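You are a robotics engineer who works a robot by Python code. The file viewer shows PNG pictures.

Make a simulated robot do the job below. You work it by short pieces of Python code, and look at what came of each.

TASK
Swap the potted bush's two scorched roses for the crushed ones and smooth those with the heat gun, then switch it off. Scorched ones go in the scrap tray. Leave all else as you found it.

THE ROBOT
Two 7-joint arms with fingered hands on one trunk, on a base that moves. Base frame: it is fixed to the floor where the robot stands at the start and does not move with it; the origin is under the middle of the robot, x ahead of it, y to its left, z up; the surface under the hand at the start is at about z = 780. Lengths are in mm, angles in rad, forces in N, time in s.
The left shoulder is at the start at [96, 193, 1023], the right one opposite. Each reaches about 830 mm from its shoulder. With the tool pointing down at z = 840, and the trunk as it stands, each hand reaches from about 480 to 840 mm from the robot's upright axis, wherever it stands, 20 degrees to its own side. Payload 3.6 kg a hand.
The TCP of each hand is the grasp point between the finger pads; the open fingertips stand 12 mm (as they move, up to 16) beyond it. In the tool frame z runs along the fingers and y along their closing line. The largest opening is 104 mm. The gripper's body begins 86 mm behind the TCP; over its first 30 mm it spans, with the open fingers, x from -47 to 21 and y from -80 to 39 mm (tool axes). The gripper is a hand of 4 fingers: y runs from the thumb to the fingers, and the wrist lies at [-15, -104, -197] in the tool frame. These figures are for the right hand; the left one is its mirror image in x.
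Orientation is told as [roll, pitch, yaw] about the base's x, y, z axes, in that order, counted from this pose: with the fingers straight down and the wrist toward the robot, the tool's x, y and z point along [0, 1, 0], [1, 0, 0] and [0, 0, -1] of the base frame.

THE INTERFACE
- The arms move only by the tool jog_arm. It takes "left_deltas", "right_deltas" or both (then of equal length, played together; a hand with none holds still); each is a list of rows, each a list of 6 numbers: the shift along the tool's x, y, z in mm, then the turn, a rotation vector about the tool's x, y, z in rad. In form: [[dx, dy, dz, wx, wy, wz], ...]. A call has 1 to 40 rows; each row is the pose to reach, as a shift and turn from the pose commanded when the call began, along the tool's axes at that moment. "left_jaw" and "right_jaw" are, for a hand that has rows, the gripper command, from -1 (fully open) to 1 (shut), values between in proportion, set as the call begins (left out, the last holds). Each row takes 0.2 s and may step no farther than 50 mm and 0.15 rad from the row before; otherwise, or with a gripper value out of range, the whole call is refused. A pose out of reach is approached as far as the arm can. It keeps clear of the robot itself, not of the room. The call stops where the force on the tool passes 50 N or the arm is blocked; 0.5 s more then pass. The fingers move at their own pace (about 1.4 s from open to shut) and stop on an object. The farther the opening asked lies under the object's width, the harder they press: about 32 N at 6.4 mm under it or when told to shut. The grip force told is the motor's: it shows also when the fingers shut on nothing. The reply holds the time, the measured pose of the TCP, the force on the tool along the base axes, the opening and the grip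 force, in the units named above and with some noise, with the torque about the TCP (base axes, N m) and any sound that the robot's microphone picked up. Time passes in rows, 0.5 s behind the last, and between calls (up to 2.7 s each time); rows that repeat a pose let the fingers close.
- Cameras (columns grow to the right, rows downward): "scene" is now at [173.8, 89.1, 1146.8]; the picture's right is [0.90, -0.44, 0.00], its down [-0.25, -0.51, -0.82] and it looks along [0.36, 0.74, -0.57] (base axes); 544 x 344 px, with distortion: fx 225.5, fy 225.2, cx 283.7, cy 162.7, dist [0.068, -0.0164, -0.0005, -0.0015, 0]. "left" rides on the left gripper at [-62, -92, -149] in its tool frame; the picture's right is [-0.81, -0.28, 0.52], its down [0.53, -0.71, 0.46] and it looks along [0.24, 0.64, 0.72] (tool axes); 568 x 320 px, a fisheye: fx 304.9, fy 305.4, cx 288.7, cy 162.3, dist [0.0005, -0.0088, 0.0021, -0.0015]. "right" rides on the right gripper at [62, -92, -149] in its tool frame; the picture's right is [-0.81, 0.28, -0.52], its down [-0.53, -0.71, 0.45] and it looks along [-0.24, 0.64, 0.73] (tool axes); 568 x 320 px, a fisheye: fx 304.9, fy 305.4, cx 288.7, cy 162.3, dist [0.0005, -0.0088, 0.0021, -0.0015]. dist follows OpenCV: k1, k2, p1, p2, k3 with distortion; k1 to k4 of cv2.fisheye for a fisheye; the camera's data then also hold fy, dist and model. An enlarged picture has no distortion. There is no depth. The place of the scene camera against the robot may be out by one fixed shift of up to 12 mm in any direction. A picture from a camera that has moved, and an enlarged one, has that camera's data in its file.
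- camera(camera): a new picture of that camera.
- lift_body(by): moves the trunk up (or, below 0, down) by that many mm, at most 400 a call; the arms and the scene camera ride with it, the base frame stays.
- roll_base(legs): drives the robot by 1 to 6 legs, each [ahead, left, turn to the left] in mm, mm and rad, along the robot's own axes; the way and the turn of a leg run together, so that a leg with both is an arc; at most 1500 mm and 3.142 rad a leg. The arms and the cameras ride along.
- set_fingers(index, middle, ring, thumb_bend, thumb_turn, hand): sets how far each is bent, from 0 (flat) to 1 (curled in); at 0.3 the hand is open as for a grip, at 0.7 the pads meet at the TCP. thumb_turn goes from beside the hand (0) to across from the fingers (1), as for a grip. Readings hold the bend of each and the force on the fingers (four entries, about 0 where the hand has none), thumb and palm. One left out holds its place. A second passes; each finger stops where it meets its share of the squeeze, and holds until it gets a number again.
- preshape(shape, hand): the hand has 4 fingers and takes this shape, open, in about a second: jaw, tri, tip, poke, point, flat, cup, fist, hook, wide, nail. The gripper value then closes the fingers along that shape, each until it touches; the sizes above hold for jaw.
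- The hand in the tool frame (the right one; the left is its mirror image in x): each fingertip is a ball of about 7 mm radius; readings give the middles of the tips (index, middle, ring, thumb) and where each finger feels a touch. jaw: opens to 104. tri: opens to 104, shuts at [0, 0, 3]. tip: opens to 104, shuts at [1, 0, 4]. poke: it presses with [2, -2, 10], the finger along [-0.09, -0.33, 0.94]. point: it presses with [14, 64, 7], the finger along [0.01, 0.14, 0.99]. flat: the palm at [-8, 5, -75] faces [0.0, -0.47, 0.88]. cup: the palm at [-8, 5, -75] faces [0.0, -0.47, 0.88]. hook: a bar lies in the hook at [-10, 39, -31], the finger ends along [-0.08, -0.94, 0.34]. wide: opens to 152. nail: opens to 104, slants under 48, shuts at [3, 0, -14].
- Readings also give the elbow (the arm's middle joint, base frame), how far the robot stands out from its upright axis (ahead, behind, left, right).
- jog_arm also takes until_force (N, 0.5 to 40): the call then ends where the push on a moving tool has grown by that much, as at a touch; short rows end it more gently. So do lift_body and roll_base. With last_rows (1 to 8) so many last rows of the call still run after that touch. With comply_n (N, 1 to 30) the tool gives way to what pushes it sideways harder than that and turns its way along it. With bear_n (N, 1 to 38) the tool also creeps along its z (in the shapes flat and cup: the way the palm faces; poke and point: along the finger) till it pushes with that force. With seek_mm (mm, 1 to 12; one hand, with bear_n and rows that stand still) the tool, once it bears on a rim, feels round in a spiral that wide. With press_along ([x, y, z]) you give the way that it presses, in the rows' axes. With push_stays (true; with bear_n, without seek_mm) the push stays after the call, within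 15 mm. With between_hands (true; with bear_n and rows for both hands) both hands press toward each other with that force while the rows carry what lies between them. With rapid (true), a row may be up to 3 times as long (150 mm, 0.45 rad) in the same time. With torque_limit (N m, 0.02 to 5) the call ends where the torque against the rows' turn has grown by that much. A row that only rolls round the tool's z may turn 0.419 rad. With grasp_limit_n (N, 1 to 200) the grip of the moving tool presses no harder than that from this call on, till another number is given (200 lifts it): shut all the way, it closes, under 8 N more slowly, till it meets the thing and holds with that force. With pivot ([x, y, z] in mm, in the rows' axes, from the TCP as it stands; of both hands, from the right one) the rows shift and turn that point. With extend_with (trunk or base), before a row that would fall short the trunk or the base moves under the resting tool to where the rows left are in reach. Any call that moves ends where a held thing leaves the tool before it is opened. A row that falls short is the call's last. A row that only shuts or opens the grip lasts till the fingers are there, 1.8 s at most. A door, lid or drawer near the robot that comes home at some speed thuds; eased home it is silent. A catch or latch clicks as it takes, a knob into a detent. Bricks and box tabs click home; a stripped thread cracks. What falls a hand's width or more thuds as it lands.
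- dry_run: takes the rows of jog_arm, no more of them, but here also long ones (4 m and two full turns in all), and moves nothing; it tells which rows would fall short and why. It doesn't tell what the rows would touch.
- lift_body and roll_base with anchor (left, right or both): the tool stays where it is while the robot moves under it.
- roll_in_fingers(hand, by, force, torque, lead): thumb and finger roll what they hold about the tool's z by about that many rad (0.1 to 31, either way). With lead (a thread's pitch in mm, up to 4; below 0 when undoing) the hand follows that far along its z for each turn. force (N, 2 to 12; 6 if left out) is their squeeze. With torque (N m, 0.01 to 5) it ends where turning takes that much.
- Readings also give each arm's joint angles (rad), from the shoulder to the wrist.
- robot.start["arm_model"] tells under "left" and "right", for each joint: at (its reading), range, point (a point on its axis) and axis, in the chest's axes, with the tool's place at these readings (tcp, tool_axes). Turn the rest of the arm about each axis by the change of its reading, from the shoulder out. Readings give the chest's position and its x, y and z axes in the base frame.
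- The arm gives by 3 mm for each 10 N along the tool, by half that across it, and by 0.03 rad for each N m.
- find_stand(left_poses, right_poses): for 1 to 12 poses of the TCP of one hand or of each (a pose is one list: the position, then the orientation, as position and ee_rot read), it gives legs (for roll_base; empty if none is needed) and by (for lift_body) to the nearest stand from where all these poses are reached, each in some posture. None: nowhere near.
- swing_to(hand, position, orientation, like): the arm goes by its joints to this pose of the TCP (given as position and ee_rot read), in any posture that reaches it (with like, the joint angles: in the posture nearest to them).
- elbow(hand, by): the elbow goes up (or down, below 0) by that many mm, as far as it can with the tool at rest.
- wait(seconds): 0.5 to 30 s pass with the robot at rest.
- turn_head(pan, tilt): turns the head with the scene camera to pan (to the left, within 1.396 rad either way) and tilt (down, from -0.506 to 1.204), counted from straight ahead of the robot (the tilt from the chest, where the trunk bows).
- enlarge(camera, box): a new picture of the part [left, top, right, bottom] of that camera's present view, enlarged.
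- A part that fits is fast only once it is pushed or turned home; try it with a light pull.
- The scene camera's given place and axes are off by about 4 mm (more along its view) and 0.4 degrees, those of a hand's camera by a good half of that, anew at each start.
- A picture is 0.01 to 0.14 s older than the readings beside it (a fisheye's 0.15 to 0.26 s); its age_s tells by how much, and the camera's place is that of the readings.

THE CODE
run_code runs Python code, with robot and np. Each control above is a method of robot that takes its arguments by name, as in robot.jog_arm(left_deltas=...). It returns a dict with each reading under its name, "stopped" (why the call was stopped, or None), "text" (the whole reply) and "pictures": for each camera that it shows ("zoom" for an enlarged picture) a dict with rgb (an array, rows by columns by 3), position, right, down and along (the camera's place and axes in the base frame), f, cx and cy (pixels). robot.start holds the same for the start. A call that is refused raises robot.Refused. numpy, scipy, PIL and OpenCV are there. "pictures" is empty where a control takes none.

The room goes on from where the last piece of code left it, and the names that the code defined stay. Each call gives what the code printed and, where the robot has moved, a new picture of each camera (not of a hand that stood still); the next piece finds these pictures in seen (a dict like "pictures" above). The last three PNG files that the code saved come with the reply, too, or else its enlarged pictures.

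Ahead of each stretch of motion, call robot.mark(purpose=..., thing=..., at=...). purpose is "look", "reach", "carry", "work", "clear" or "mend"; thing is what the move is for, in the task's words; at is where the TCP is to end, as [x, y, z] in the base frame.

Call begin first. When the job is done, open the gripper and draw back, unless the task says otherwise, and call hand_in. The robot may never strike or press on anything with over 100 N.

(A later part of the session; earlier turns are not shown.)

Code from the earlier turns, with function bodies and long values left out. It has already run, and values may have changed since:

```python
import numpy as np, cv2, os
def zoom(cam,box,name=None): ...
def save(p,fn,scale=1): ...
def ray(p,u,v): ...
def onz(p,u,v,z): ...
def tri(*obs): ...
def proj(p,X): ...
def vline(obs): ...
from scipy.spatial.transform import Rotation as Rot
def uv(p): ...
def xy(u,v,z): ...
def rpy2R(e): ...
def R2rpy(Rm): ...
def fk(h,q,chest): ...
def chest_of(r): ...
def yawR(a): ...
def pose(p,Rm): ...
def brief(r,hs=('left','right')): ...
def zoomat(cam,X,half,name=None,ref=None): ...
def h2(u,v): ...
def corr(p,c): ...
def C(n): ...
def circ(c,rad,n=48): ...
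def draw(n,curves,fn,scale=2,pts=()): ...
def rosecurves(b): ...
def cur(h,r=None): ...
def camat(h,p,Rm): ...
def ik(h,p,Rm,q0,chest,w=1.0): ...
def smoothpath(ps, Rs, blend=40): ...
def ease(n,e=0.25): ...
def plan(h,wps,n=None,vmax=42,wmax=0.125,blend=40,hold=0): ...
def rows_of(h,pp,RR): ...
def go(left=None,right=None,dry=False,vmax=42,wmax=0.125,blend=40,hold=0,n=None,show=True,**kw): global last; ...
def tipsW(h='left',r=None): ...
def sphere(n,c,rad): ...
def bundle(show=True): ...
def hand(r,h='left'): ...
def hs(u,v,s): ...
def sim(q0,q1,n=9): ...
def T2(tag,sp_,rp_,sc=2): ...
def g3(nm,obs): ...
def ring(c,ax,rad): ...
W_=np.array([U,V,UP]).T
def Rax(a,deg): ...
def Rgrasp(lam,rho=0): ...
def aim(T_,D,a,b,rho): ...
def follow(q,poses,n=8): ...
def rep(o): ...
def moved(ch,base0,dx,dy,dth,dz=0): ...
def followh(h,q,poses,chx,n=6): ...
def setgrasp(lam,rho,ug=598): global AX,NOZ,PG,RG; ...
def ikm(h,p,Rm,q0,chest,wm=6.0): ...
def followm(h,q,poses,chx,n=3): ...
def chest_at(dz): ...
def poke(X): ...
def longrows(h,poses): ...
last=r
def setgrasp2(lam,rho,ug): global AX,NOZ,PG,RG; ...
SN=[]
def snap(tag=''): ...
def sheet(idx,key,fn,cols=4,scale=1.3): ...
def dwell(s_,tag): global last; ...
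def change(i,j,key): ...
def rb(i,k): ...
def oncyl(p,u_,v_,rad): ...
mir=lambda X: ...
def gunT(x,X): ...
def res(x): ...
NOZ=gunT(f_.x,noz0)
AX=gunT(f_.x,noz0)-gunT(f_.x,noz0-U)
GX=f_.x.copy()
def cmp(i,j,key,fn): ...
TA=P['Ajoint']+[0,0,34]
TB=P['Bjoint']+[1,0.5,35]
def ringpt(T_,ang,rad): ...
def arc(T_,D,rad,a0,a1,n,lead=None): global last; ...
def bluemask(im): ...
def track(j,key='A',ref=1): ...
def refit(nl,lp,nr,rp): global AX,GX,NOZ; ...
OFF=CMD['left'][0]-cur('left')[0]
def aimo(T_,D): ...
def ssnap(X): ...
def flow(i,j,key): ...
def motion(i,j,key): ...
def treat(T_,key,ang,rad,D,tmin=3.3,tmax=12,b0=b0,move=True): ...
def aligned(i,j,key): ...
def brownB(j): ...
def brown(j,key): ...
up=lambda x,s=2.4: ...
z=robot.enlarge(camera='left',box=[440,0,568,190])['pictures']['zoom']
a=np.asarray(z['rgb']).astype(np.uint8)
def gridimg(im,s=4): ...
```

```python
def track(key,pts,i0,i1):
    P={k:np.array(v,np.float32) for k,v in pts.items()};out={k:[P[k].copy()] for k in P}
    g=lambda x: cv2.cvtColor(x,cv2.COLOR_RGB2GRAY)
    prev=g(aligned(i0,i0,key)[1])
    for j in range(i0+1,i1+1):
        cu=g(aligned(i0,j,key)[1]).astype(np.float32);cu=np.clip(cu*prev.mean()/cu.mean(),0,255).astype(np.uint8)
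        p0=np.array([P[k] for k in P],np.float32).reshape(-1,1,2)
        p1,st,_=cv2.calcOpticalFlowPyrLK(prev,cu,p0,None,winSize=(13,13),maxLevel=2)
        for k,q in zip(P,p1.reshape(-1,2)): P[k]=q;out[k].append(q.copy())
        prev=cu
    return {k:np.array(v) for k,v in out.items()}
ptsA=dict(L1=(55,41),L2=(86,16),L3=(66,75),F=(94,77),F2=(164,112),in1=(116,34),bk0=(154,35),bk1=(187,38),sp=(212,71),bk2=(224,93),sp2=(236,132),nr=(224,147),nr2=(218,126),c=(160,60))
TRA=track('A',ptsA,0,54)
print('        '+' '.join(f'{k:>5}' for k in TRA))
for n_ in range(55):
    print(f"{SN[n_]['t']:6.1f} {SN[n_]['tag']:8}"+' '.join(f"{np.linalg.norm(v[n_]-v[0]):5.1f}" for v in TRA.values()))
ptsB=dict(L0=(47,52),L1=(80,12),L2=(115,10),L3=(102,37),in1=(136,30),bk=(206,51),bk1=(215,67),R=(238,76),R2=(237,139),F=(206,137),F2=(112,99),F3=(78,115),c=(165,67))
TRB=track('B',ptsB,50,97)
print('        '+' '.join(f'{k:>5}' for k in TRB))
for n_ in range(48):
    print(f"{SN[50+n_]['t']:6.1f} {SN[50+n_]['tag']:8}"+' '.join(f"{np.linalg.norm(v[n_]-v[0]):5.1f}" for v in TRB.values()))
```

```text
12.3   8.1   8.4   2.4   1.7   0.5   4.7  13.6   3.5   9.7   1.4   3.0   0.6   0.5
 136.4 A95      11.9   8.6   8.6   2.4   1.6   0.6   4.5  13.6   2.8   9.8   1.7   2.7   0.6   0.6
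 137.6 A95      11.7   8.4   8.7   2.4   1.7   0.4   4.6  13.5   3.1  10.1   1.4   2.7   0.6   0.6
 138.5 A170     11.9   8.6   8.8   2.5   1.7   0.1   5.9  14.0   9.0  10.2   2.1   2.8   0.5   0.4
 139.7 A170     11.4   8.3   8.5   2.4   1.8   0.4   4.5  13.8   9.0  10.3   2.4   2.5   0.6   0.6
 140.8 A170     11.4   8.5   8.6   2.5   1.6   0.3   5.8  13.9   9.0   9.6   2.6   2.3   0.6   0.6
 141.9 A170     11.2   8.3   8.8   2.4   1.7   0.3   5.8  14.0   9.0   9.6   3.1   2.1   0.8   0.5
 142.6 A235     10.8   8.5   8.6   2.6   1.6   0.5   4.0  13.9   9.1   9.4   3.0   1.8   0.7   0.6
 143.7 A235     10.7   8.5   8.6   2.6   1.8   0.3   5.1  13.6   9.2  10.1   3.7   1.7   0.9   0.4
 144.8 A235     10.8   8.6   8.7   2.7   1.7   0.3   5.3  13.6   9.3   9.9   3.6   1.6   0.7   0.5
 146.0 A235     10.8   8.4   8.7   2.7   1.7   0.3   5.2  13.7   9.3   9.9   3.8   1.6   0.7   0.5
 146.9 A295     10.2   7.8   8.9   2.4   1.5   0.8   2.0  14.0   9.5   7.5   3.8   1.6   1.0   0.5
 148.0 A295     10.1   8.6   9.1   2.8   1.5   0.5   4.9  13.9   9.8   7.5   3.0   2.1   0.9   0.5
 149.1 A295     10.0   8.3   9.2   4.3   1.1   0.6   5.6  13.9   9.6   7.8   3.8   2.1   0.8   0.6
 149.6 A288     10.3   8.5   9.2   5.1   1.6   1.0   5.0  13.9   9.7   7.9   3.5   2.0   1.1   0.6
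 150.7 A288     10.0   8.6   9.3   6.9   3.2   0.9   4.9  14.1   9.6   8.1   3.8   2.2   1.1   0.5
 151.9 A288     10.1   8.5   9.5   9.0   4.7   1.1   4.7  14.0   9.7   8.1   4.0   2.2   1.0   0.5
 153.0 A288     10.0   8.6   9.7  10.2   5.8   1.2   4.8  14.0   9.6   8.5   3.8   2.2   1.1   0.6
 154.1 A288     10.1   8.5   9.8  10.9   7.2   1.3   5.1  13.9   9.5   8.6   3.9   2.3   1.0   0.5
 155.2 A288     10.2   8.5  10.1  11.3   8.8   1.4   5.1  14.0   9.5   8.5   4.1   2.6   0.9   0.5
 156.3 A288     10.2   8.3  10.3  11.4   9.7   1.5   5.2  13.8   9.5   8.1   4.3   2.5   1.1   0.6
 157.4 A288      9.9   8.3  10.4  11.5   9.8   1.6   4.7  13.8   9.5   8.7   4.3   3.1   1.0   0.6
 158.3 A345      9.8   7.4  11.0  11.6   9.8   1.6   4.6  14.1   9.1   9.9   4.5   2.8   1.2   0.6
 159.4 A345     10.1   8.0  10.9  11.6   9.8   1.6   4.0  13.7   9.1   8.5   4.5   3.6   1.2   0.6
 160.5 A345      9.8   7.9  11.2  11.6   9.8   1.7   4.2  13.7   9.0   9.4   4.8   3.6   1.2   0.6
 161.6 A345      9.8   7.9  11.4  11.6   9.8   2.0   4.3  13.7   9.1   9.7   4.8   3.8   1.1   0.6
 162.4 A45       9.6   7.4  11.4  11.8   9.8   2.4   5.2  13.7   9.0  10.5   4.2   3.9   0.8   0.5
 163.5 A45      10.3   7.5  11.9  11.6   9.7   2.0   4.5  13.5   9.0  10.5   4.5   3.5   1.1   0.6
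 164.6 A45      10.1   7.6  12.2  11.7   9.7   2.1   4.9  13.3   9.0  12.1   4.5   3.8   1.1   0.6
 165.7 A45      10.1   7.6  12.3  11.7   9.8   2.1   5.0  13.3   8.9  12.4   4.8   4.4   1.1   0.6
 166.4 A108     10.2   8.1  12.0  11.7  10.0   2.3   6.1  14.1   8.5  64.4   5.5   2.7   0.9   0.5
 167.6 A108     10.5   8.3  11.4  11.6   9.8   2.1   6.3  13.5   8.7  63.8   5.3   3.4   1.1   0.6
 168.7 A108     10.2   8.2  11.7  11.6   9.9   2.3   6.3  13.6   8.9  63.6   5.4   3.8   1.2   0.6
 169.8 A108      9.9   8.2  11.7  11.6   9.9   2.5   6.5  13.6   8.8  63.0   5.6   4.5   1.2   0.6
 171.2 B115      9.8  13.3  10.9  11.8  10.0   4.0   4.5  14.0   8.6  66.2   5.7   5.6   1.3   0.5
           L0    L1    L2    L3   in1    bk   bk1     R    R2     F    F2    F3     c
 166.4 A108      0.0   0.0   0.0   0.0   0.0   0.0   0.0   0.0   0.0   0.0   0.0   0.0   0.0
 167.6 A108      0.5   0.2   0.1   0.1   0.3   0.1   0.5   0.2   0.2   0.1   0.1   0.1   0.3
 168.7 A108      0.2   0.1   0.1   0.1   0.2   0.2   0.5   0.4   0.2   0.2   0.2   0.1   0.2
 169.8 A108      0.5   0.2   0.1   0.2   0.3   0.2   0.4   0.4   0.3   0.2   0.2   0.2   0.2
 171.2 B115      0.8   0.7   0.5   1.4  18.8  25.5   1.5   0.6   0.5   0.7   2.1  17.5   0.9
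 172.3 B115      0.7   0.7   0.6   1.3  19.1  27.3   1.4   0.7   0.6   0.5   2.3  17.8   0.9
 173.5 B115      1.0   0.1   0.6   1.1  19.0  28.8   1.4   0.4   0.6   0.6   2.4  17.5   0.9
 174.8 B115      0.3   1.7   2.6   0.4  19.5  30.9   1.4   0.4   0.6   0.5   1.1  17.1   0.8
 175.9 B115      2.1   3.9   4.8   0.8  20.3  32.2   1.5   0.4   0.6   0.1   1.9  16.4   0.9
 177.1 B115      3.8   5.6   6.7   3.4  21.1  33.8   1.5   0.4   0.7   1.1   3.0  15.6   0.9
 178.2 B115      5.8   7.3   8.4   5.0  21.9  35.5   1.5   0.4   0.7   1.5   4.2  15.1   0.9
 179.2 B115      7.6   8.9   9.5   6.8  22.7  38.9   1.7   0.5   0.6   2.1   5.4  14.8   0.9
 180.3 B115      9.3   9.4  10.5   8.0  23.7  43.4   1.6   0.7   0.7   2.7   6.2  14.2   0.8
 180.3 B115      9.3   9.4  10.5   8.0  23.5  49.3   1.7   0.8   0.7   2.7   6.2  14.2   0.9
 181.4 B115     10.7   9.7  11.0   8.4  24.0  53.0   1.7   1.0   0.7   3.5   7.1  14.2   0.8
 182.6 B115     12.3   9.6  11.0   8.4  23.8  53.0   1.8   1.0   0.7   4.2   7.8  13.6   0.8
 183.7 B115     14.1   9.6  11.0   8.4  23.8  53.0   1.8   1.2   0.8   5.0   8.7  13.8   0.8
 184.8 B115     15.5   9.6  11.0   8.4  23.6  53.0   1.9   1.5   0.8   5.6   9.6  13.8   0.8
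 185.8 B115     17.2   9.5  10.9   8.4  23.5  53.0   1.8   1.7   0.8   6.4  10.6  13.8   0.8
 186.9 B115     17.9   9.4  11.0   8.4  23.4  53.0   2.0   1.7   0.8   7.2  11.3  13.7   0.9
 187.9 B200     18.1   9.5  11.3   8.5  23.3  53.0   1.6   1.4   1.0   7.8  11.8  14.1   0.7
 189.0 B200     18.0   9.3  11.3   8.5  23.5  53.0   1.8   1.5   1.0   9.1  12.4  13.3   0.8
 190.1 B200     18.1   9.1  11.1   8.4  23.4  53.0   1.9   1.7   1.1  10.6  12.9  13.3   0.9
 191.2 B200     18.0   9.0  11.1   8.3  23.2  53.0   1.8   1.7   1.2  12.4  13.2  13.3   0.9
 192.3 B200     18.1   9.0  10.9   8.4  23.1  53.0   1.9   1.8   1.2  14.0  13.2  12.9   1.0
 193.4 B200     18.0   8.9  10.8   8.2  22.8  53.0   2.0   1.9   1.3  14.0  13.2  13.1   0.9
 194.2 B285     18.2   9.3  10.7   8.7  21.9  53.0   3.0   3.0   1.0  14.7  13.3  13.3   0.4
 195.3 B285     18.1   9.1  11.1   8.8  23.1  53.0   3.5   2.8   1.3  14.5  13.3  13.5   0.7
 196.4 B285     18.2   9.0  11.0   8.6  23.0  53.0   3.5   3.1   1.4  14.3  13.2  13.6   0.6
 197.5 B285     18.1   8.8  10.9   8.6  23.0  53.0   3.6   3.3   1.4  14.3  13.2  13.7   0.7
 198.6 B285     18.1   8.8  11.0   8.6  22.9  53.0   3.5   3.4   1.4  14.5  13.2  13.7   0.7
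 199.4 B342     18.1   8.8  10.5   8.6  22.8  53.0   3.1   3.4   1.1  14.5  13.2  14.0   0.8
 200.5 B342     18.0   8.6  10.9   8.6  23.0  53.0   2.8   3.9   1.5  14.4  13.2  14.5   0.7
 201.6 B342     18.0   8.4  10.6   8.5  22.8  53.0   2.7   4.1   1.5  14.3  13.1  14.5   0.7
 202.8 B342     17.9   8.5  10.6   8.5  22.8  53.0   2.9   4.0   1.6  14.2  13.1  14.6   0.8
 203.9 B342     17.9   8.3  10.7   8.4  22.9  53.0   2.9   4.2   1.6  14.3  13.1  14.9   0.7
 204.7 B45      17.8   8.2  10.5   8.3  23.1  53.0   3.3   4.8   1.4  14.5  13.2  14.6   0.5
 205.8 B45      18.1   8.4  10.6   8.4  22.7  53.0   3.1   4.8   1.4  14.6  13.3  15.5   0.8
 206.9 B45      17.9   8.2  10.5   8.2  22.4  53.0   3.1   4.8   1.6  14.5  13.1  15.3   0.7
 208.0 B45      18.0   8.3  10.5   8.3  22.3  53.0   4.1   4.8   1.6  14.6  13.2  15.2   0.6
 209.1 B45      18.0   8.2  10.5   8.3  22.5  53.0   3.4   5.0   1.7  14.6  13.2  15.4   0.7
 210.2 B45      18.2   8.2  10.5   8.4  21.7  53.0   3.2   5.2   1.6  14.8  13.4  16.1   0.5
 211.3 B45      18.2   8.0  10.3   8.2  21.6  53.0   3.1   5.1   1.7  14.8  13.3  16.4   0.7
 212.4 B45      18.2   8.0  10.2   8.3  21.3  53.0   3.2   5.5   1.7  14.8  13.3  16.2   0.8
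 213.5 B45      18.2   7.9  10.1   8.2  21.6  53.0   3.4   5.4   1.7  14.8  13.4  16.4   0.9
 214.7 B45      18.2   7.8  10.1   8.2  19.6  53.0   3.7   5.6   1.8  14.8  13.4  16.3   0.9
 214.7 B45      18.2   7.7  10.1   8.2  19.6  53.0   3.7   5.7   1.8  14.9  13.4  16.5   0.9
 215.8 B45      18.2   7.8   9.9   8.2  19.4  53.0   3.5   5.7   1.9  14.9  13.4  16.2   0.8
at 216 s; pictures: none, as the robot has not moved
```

```python
print('        '+' '.join(f'{k:>5}' for k in TRA))
for n_ in range(24):
    print(f"{SN[n_]['t']:6.1f} {SN[n_]['tag']:8}"+' '.join(f"{np.linalg.norm(v[n_]-v[0]):5.1f}" for v in TRA.values()))
print('OFF',OFF,'NOZ',NOZ,'AX',AX,'GX',GX)
```

```text
L1    L2    L3     F    F2   in1   bk0   bk1    sp   bk2   sp2    nr   nr2     c
 106.7 before    0.0   0.0   0.0   0.0   0.0   0.0   0.0   0.0   0.0   0.0   0.0   0.0   0.0   0.0
 111.2 A170      0.2   1.3   1.7   0.2   2.1   1.3   2.6   1.2   0.2   2.2   0.2   5.6   0.3   0.8
 112.2 A170      0.3   0.7   1.8   0.2   2.1   1.4   3.1   1.1   2.3   2.3   0.6   5.4   0.2   0.8
 113.2 A170      0.4   1.3   1.6   0.2   2.0   1.3   3.0   1.3   0.5   2.2   0.2   5.3   0.3   0.7
 114.7 A140      1.9   1.2   1.3   0.1   2.0   1.5   2.3   0.9   0.3   2.0   1.1   5.3   0.2   0.8
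 115.8 A140      2.1   0.8   1.5   0.1   1.9   1.4   2.6   0.9   0.4   2.1   0.2   4.9   0.2   0.8
 116.8 A140      1.7   0.4   1.0   0.2   2.0   1.0   3.4   1.1   0.3   2.3   0.2   4.7   0.2   0.7
 117.8 A140      0.2   0.2   0.3   0.6   1.9   0.9   3.5   1.6   1.3   2.5   0.1   4.7   0.2   0.7
 118.7 A118      2.1   1.2   1.8   0.9   1.7   1.0   3.0   2.4   0.9   2.2   0.3   3.9   0.5   0.8
 119.7 A118      3.5   2.0   2.5   1.0   1.8   1.3   4.1   3.0   0.4   2.7   0.2   4.0   0.3   0.8
 120.7 A118      5.8   2.8   3.5   1.1   1.9   1.1   4.6   4.0   0.4   3.0   0.2   4.1   0.2   0.8
 121.7 A118      7.6   3.5   4.2   1.6   1.8   1.0   4.6   5.2   1.2   3.4   0.2   3.9   0.2   0.7
 122.9 ring     10.7   4.6   5.5   1.9   1.7   0.7   4.4   6.8   3.0   4.4   0.5   3.7   0.3   0.7
 124.8 ring315  13.2   5.3   7.3   2.2   1.6   0.9   4.1   6.9   1.0   4.6   1.3   2.6   0.5   0.7
 126.7 ring45   12.4   5.2   8.0   2.1   1.8   0.8   3.6   7.6   2.8   5.1   0.9   2.9   0.5   0.9
 128.7 ring135  13.5   6.2   7.3   2.0   1.8   0.8   4.6  10.2   2.4   8.4   0.2   3.4   0.5   0.5
 130.7 ring225  12.8   8.0   7.8   2.1   1.8   0.9   4.8  12.8   3.1   8.9   0.6   3.6   0.5   0.6
 131.6 A95      12.5   7.8   8.2   2.2   1.7   0.7   4.4  12.4   3.0   8.7   1.1   2.9   0.6   0.6
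 132.8 A95      12.7   8.3   8.3   2.3   1.7   0.8   4.9  13.4   2.8   9.5   1.4   3.1   0.6   0.5
 134.0 A95      12.5   8.4   8.4   2.4   1.7   0.7   4.7  13.6   2.7   9.7   1.5   3.0   0.6   0.6
 135.2 A95      12.3   8.1   8.4   2.4   1.7   0.5   4.7  13.6   3.5   9.7   1.4   3.0   0.6   0.5
 136.4 A95      11.9   8.6   8.6   2.4   1.6   0.6   4.5  13.6   2.8   9.8   1.7   2.7   0.6   0.6
 137.6 A95      11.7   8.4   8.7   2.4   1.7   0.4   4.6  13.5   3.1  10.1   1.4   2.7   0.6   0.6
 138.5 A170     11.9   8.6   8.8   2.5   1.7   0.1   5.9  14.0   9.0  10.2   2.1   2.8   0.5   0.4
OFF [3.  1.4 1.3] NOZ [-113.9    7.5   16.7] AX [-1.   0.   0.2] GX [  1.    1.4   0.4 -11.5 -54.6 -40.3]
at 216 s; pictures: none, as the robot has not moved
```

```python
pm,Rm=cur('left')
Rs=Rot.from_rotvec(GX[3:]/1000).as_matrix()
print('NOZ,AX',np.round(NOZ,2),np.round(AX*1000))
noz=pm+Rm@NOZ;ax=Rm@AX
tgt=ringpt(TB,np.radians(45),21)
print('nozzle',noz,'axis',ax*1000,'at96',noz+96*ax,'target',tgt, 'uv',uv(noz+96*ax),uv(tgt))
zoom('right',[100,40,220,170],'rj');zoom('left',[330,20,568,240],'lj')
line=[noz+ax*t for t in np.linspace(-200,110,32)]
ringB=[ringpt(TB,a,21) for a in np.linspace(0,2*np.pi,37)];ringA=[ringpt(TA,a,21) for a in np.linspace(0,2*np.pi,37)]
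draw('rj',[line,ringB,ringA],'rj.png',2,[noz,noz+96*ax,ringpt(TB,0,21),ringpt(TA,0,21)])
draw('lj',[line,ringB,ringA],'lj.png',2,[noz,noz+96*ax,ringpt(TB,0,21),ringpt(TA,0,21)])
print(C('rj')['position'],C('lj')['position'])
```

```text
NOZ,AX [-113.9    7.5   16.7] [-986.   40.  160.]
nozzle [ 686.4  452.2 1097.6] axis [ 490.6  -28.4 -870.9] at96 [ 733.4  449.5 1014. ] target [ 731.   448.7 1013.1] uv [ 809.9  290.  1014. ] [ 807.3  289.7 1013.1]
[ 659.9 -118.8 1290.8] [ 629.   272.1 1167.2]
at 216 s; pictures: rj.png, lj.png
```

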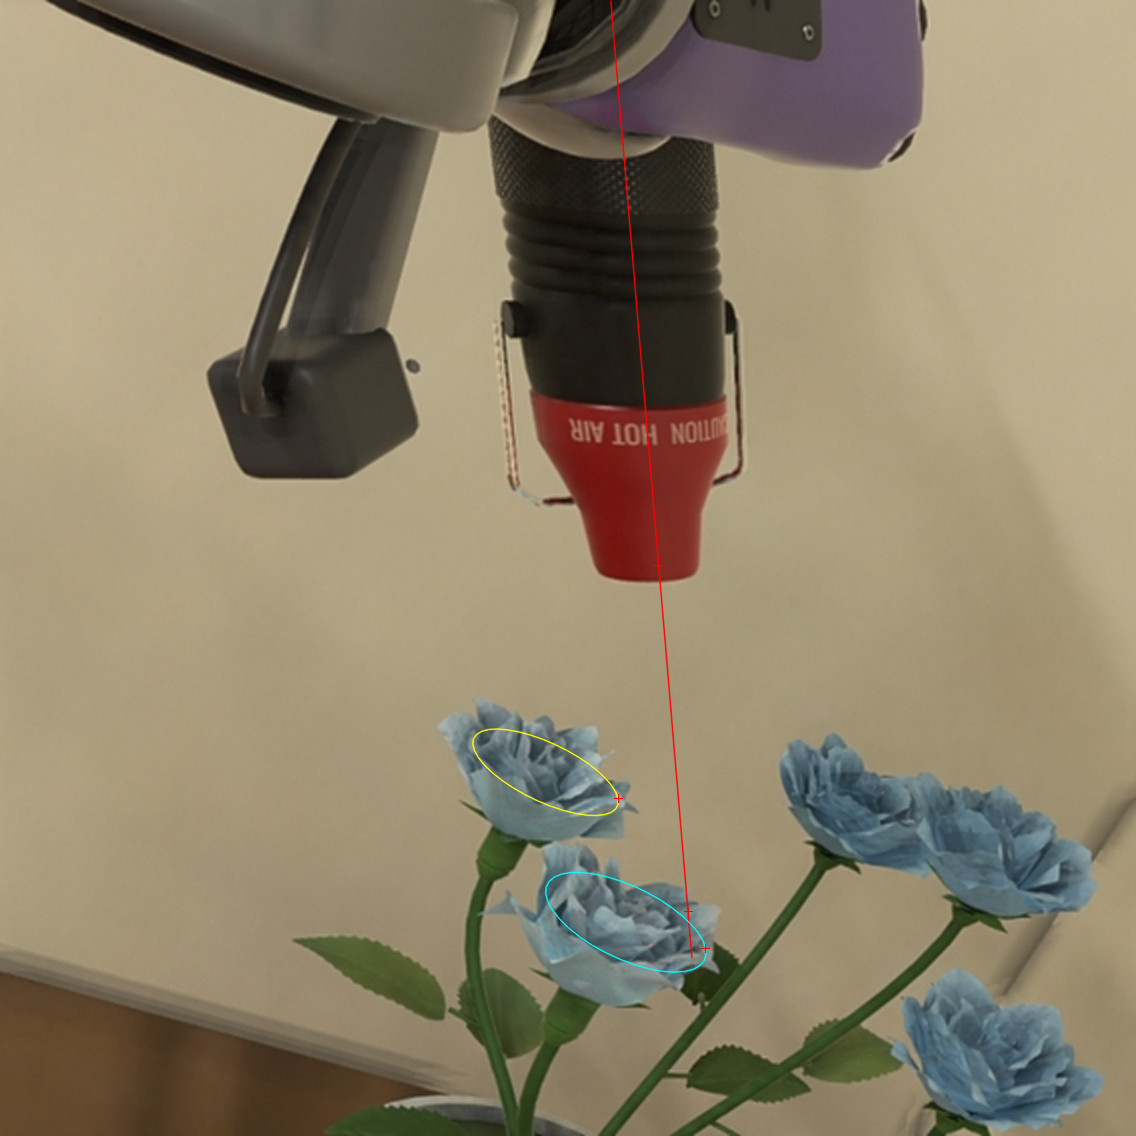

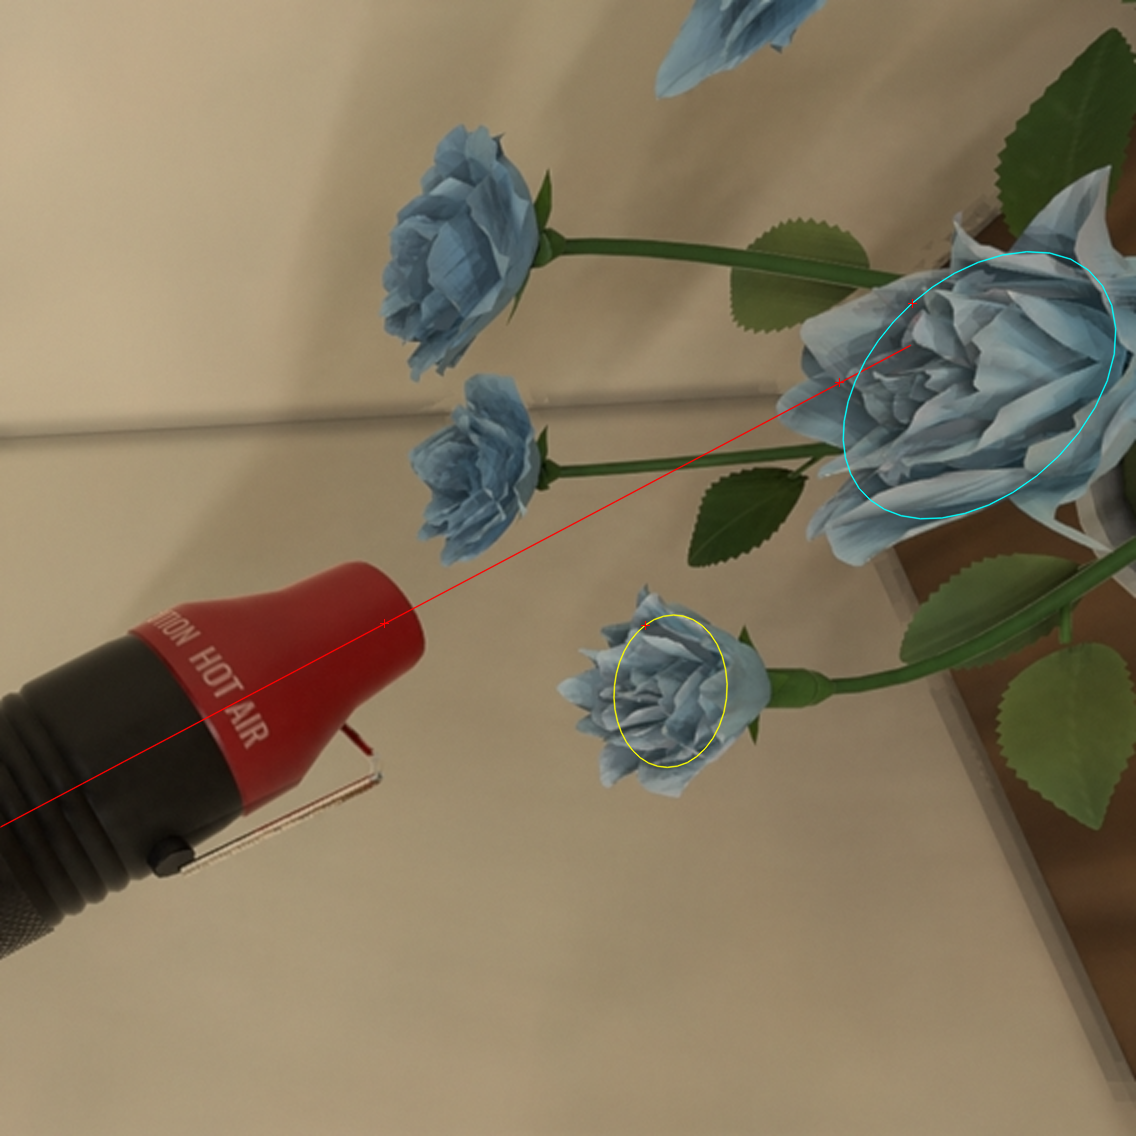

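```python
def ana(i,j,key,s=3):
    a,b=aligned(i,j,key);g=lambda x: cv2.cvtColor(x,cv2.COLOR_RGB2GRAY).astype(np.float32)
    ga,gb=g(a),g(b);gb*=ga.mean()/gb.mean()
    d=np.clip(128+3*(gb-ga),0,255).astype(np.uint8)
    d=np.dstack([d]*3);d=up(d,s).copy()
    cv2.putText(d,f"{SN[i]['t']}->{SN[j]['t']} {SN[j]['tag']}",(4,16),cv2.FONT_HERSHEY_SIMPLEX,0.6,(255,0,0),1,cv2.LINE_AA);return d
L=[(54,56),(57,59),(60,62),(65,68),(70,72),(72,74),(76,80),(81,85),(89,92)]
ims=[ana(i,j,'B',2.2) for i,j in L]
save(np.vstack([np.hstack(ims[k:k+3]) for k in (0,3,6)]),'dB.png')
L=[(1,3),(4,7),(8,11),(17,19),(19,22),(27,30),(34,36),(37,40),(42,45)]
ims=[ana(i,j,'A',2.2) for i,j in L]
save(np.vstack([np.hstack(ims[k:k+3]) for k in (0,3,6)]),'dA.png')
```

```text
at 216 s; pictures: dB.png, dA.png
```

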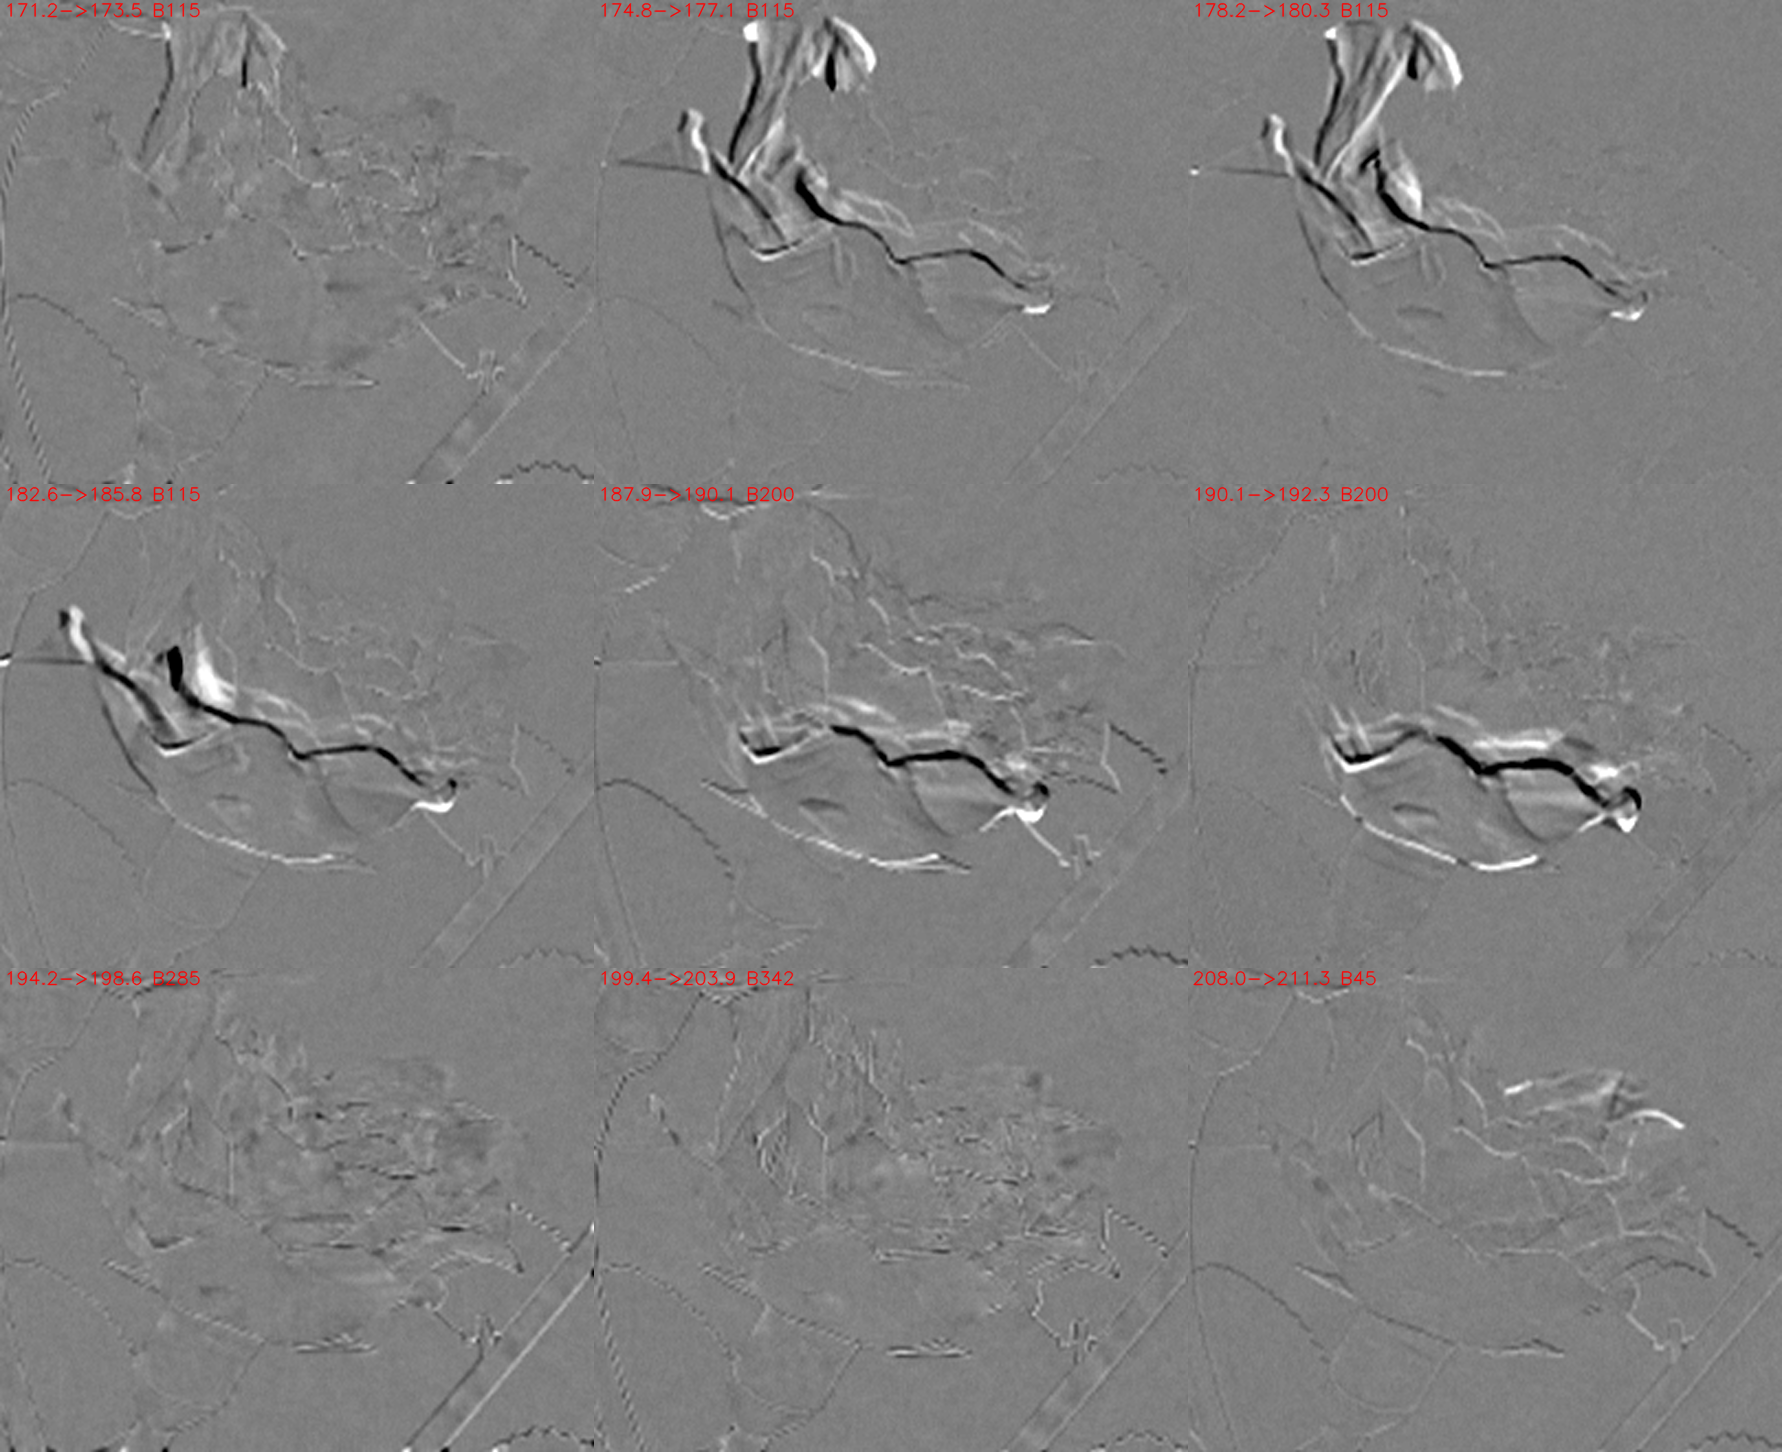

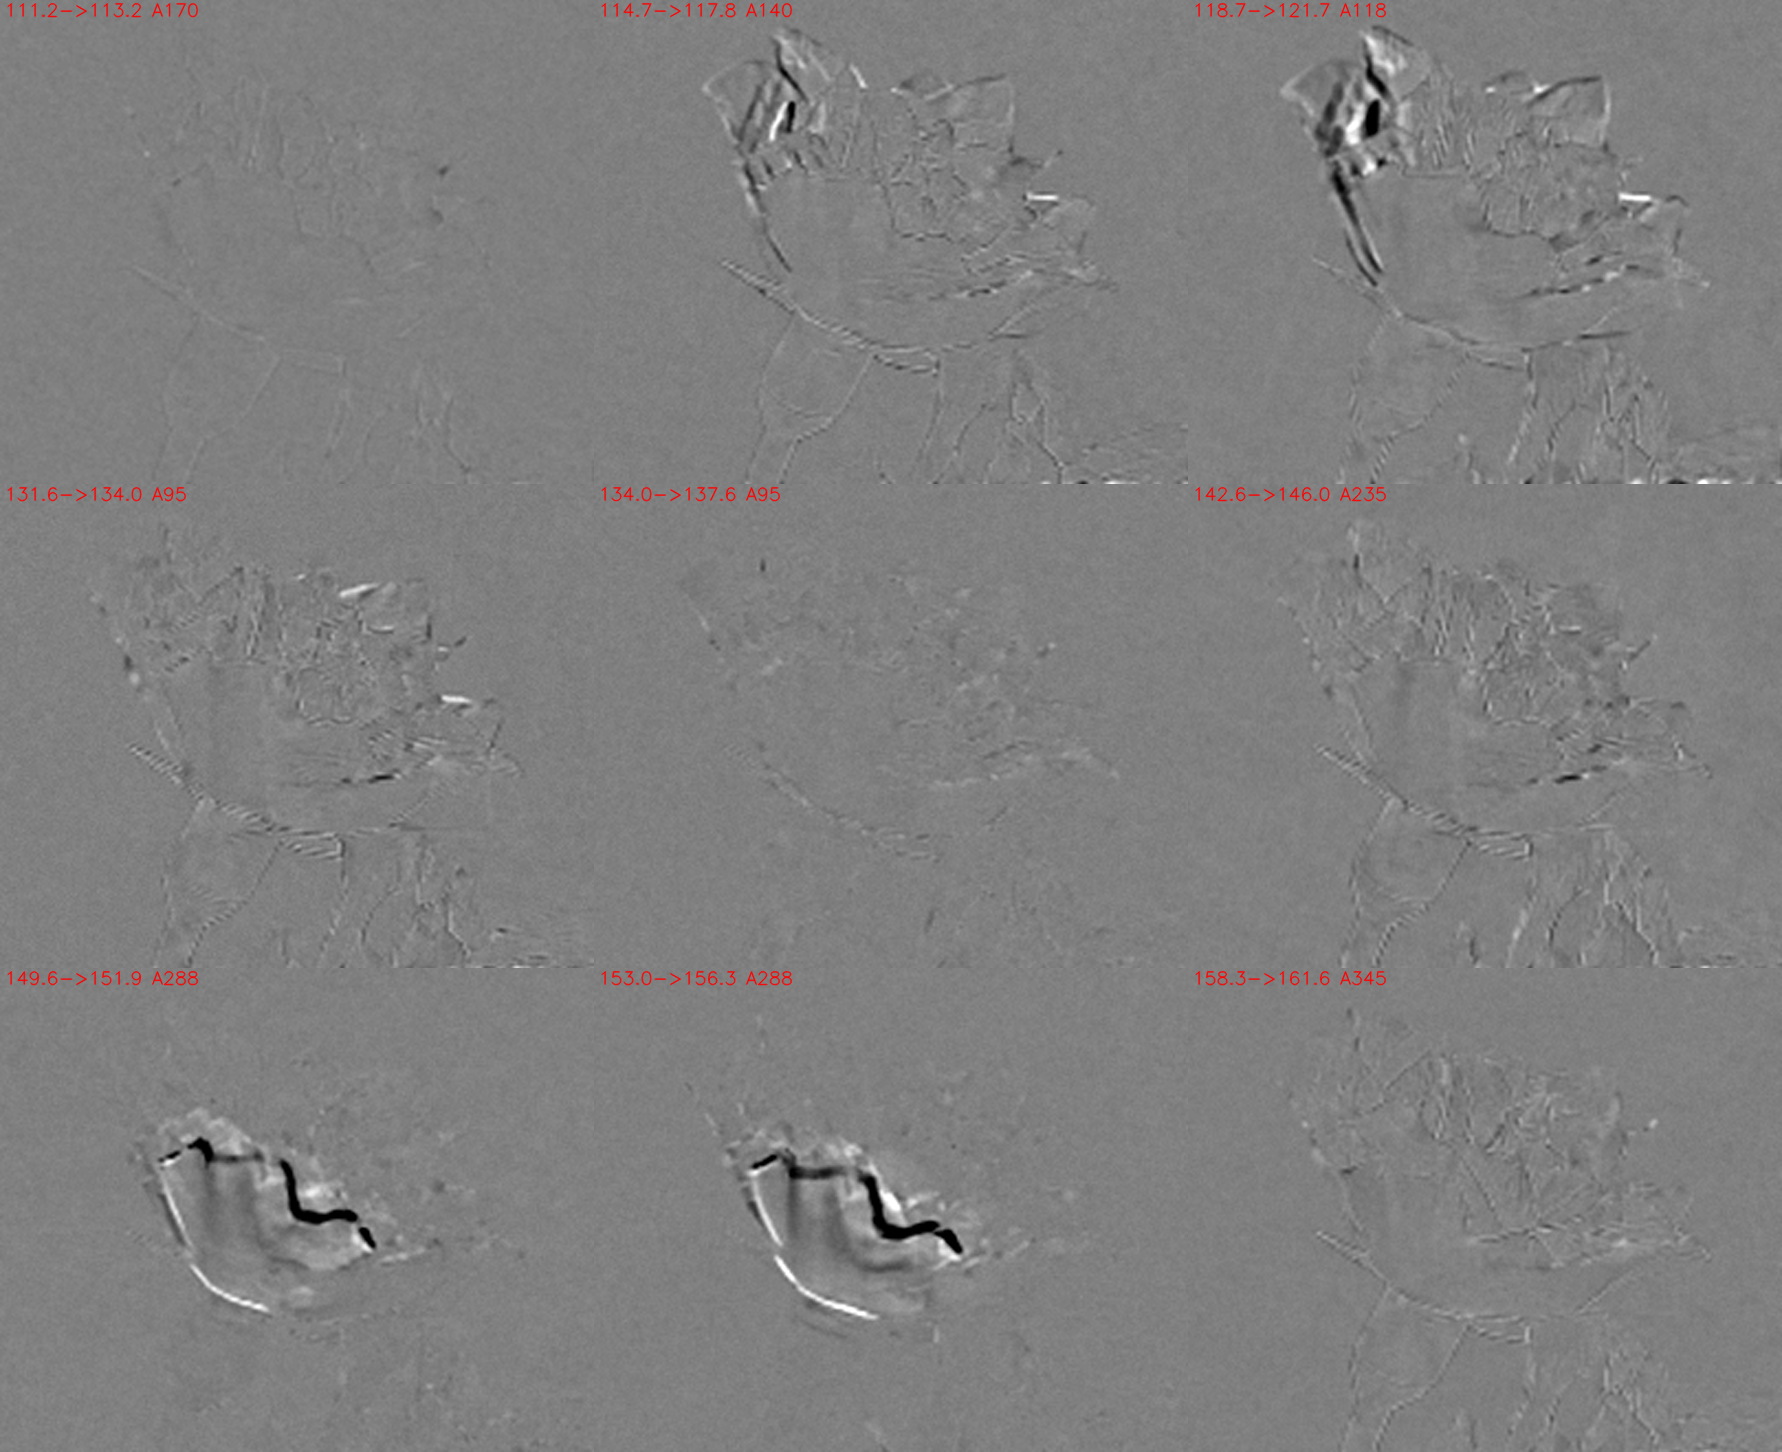

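```python
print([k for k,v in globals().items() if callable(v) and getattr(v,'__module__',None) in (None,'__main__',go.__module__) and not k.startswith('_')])
print(last['text'])
print({k:(v if not isinstance(v,(dict,)) else '...') for k,v in last.items() if k not in ('text','pictures')})
am=robot.start['arm_model']['left'];print(am)
```

```text
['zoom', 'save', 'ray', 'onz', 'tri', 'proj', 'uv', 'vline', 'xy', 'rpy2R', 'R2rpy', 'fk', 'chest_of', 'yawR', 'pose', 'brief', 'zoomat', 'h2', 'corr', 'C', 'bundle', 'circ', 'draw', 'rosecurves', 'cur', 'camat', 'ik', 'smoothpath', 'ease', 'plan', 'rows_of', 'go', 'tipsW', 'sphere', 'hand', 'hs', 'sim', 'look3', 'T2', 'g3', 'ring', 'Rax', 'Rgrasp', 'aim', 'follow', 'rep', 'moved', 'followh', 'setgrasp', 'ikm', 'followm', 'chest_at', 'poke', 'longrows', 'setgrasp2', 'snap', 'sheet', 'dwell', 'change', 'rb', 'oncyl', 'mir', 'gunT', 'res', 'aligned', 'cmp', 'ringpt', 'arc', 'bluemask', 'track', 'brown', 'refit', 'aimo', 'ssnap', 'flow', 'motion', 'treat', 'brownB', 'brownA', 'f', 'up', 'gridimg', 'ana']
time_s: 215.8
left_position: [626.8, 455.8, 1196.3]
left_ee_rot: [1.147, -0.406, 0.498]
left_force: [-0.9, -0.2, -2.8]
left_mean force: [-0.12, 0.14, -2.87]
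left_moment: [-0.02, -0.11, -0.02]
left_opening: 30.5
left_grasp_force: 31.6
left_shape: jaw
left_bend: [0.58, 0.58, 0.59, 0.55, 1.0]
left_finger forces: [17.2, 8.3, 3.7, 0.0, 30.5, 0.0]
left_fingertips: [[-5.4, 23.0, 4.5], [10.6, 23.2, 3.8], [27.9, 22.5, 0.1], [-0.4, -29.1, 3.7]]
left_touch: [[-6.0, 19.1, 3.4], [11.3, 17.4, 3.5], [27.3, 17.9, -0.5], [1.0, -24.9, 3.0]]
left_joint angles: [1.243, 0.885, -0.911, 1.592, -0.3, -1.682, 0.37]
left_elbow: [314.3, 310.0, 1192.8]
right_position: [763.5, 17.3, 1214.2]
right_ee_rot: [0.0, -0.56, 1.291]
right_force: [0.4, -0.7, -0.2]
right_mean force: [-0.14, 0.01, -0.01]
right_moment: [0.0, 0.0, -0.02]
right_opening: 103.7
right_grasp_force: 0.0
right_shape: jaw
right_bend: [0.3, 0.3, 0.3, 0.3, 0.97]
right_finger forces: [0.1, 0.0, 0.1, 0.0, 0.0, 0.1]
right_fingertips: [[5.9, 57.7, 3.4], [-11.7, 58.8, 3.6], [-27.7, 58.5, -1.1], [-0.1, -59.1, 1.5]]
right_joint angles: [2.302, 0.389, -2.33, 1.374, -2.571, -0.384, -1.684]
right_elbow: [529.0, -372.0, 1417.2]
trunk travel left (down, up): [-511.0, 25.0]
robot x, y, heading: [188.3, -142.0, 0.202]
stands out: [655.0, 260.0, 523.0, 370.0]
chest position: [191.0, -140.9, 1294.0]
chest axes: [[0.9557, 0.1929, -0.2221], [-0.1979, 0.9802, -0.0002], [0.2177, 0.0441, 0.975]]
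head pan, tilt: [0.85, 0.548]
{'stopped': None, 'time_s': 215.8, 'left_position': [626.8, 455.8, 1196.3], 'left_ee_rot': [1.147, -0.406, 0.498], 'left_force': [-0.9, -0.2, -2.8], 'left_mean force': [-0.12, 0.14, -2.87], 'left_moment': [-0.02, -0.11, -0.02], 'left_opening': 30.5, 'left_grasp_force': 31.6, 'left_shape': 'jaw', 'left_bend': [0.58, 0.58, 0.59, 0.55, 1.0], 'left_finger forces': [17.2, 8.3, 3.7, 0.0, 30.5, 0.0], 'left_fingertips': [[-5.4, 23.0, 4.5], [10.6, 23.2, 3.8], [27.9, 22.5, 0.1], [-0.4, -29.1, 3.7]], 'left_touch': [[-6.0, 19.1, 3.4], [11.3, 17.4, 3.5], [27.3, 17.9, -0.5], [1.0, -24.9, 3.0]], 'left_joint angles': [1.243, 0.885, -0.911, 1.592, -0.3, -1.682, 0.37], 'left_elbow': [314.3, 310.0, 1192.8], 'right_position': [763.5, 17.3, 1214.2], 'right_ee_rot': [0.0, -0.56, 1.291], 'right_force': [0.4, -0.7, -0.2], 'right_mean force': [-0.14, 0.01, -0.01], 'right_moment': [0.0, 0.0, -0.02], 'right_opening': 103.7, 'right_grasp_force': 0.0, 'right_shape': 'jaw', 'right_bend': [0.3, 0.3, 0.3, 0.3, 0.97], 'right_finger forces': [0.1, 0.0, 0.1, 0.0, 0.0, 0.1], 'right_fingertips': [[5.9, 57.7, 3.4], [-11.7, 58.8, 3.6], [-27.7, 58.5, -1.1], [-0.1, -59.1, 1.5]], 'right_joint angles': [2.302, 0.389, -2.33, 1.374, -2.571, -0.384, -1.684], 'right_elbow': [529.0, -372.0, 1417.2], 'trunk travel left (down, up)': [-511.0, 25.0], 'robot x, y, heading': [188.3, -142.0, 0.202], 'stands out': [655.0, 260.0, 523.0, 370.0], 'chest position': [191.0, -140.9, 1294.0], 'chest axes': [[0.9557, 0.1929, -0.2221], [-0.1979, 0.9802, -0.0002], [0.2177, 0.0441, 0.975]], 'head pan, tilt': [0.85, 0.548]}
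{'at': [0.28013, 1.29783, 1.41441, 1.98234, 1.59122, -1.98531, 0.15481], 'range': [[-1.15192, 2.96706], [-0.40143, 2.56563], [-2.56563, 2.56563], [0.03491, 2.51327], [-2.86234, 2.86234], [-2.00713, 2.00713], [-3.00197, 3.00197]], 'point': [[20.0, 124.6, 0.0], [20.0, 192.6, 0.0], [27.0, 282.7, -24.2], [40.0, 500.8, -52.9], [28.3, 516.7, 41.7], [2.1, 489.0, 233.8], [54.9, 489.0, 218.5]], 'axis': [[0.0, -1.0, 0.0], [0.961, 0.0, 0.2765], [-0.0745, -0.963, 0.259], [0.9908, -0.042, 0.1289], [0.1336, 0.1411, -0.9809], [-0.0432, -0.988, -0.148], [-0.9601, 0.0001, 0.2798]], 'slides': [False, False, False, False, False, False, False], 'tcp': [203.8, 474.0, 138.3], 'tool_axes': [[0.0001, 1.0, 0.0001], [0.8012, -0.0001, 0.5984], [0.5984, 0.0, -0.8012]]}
at 216 s; pictures: none, as the robot has not moved
```

```python
print(W_)
z=zoom('scene',[130,20,480,340],'sj');save(up(np.asarray(z['rgb']).astype(np.uint8),2.2),'s.png')
```

```text
[[ 1.  -0.2  0. ]
 [ 0.2  1.   0. ]
 [ 0.   0.   1. ]]
at 216 s; pictures: s.png
```

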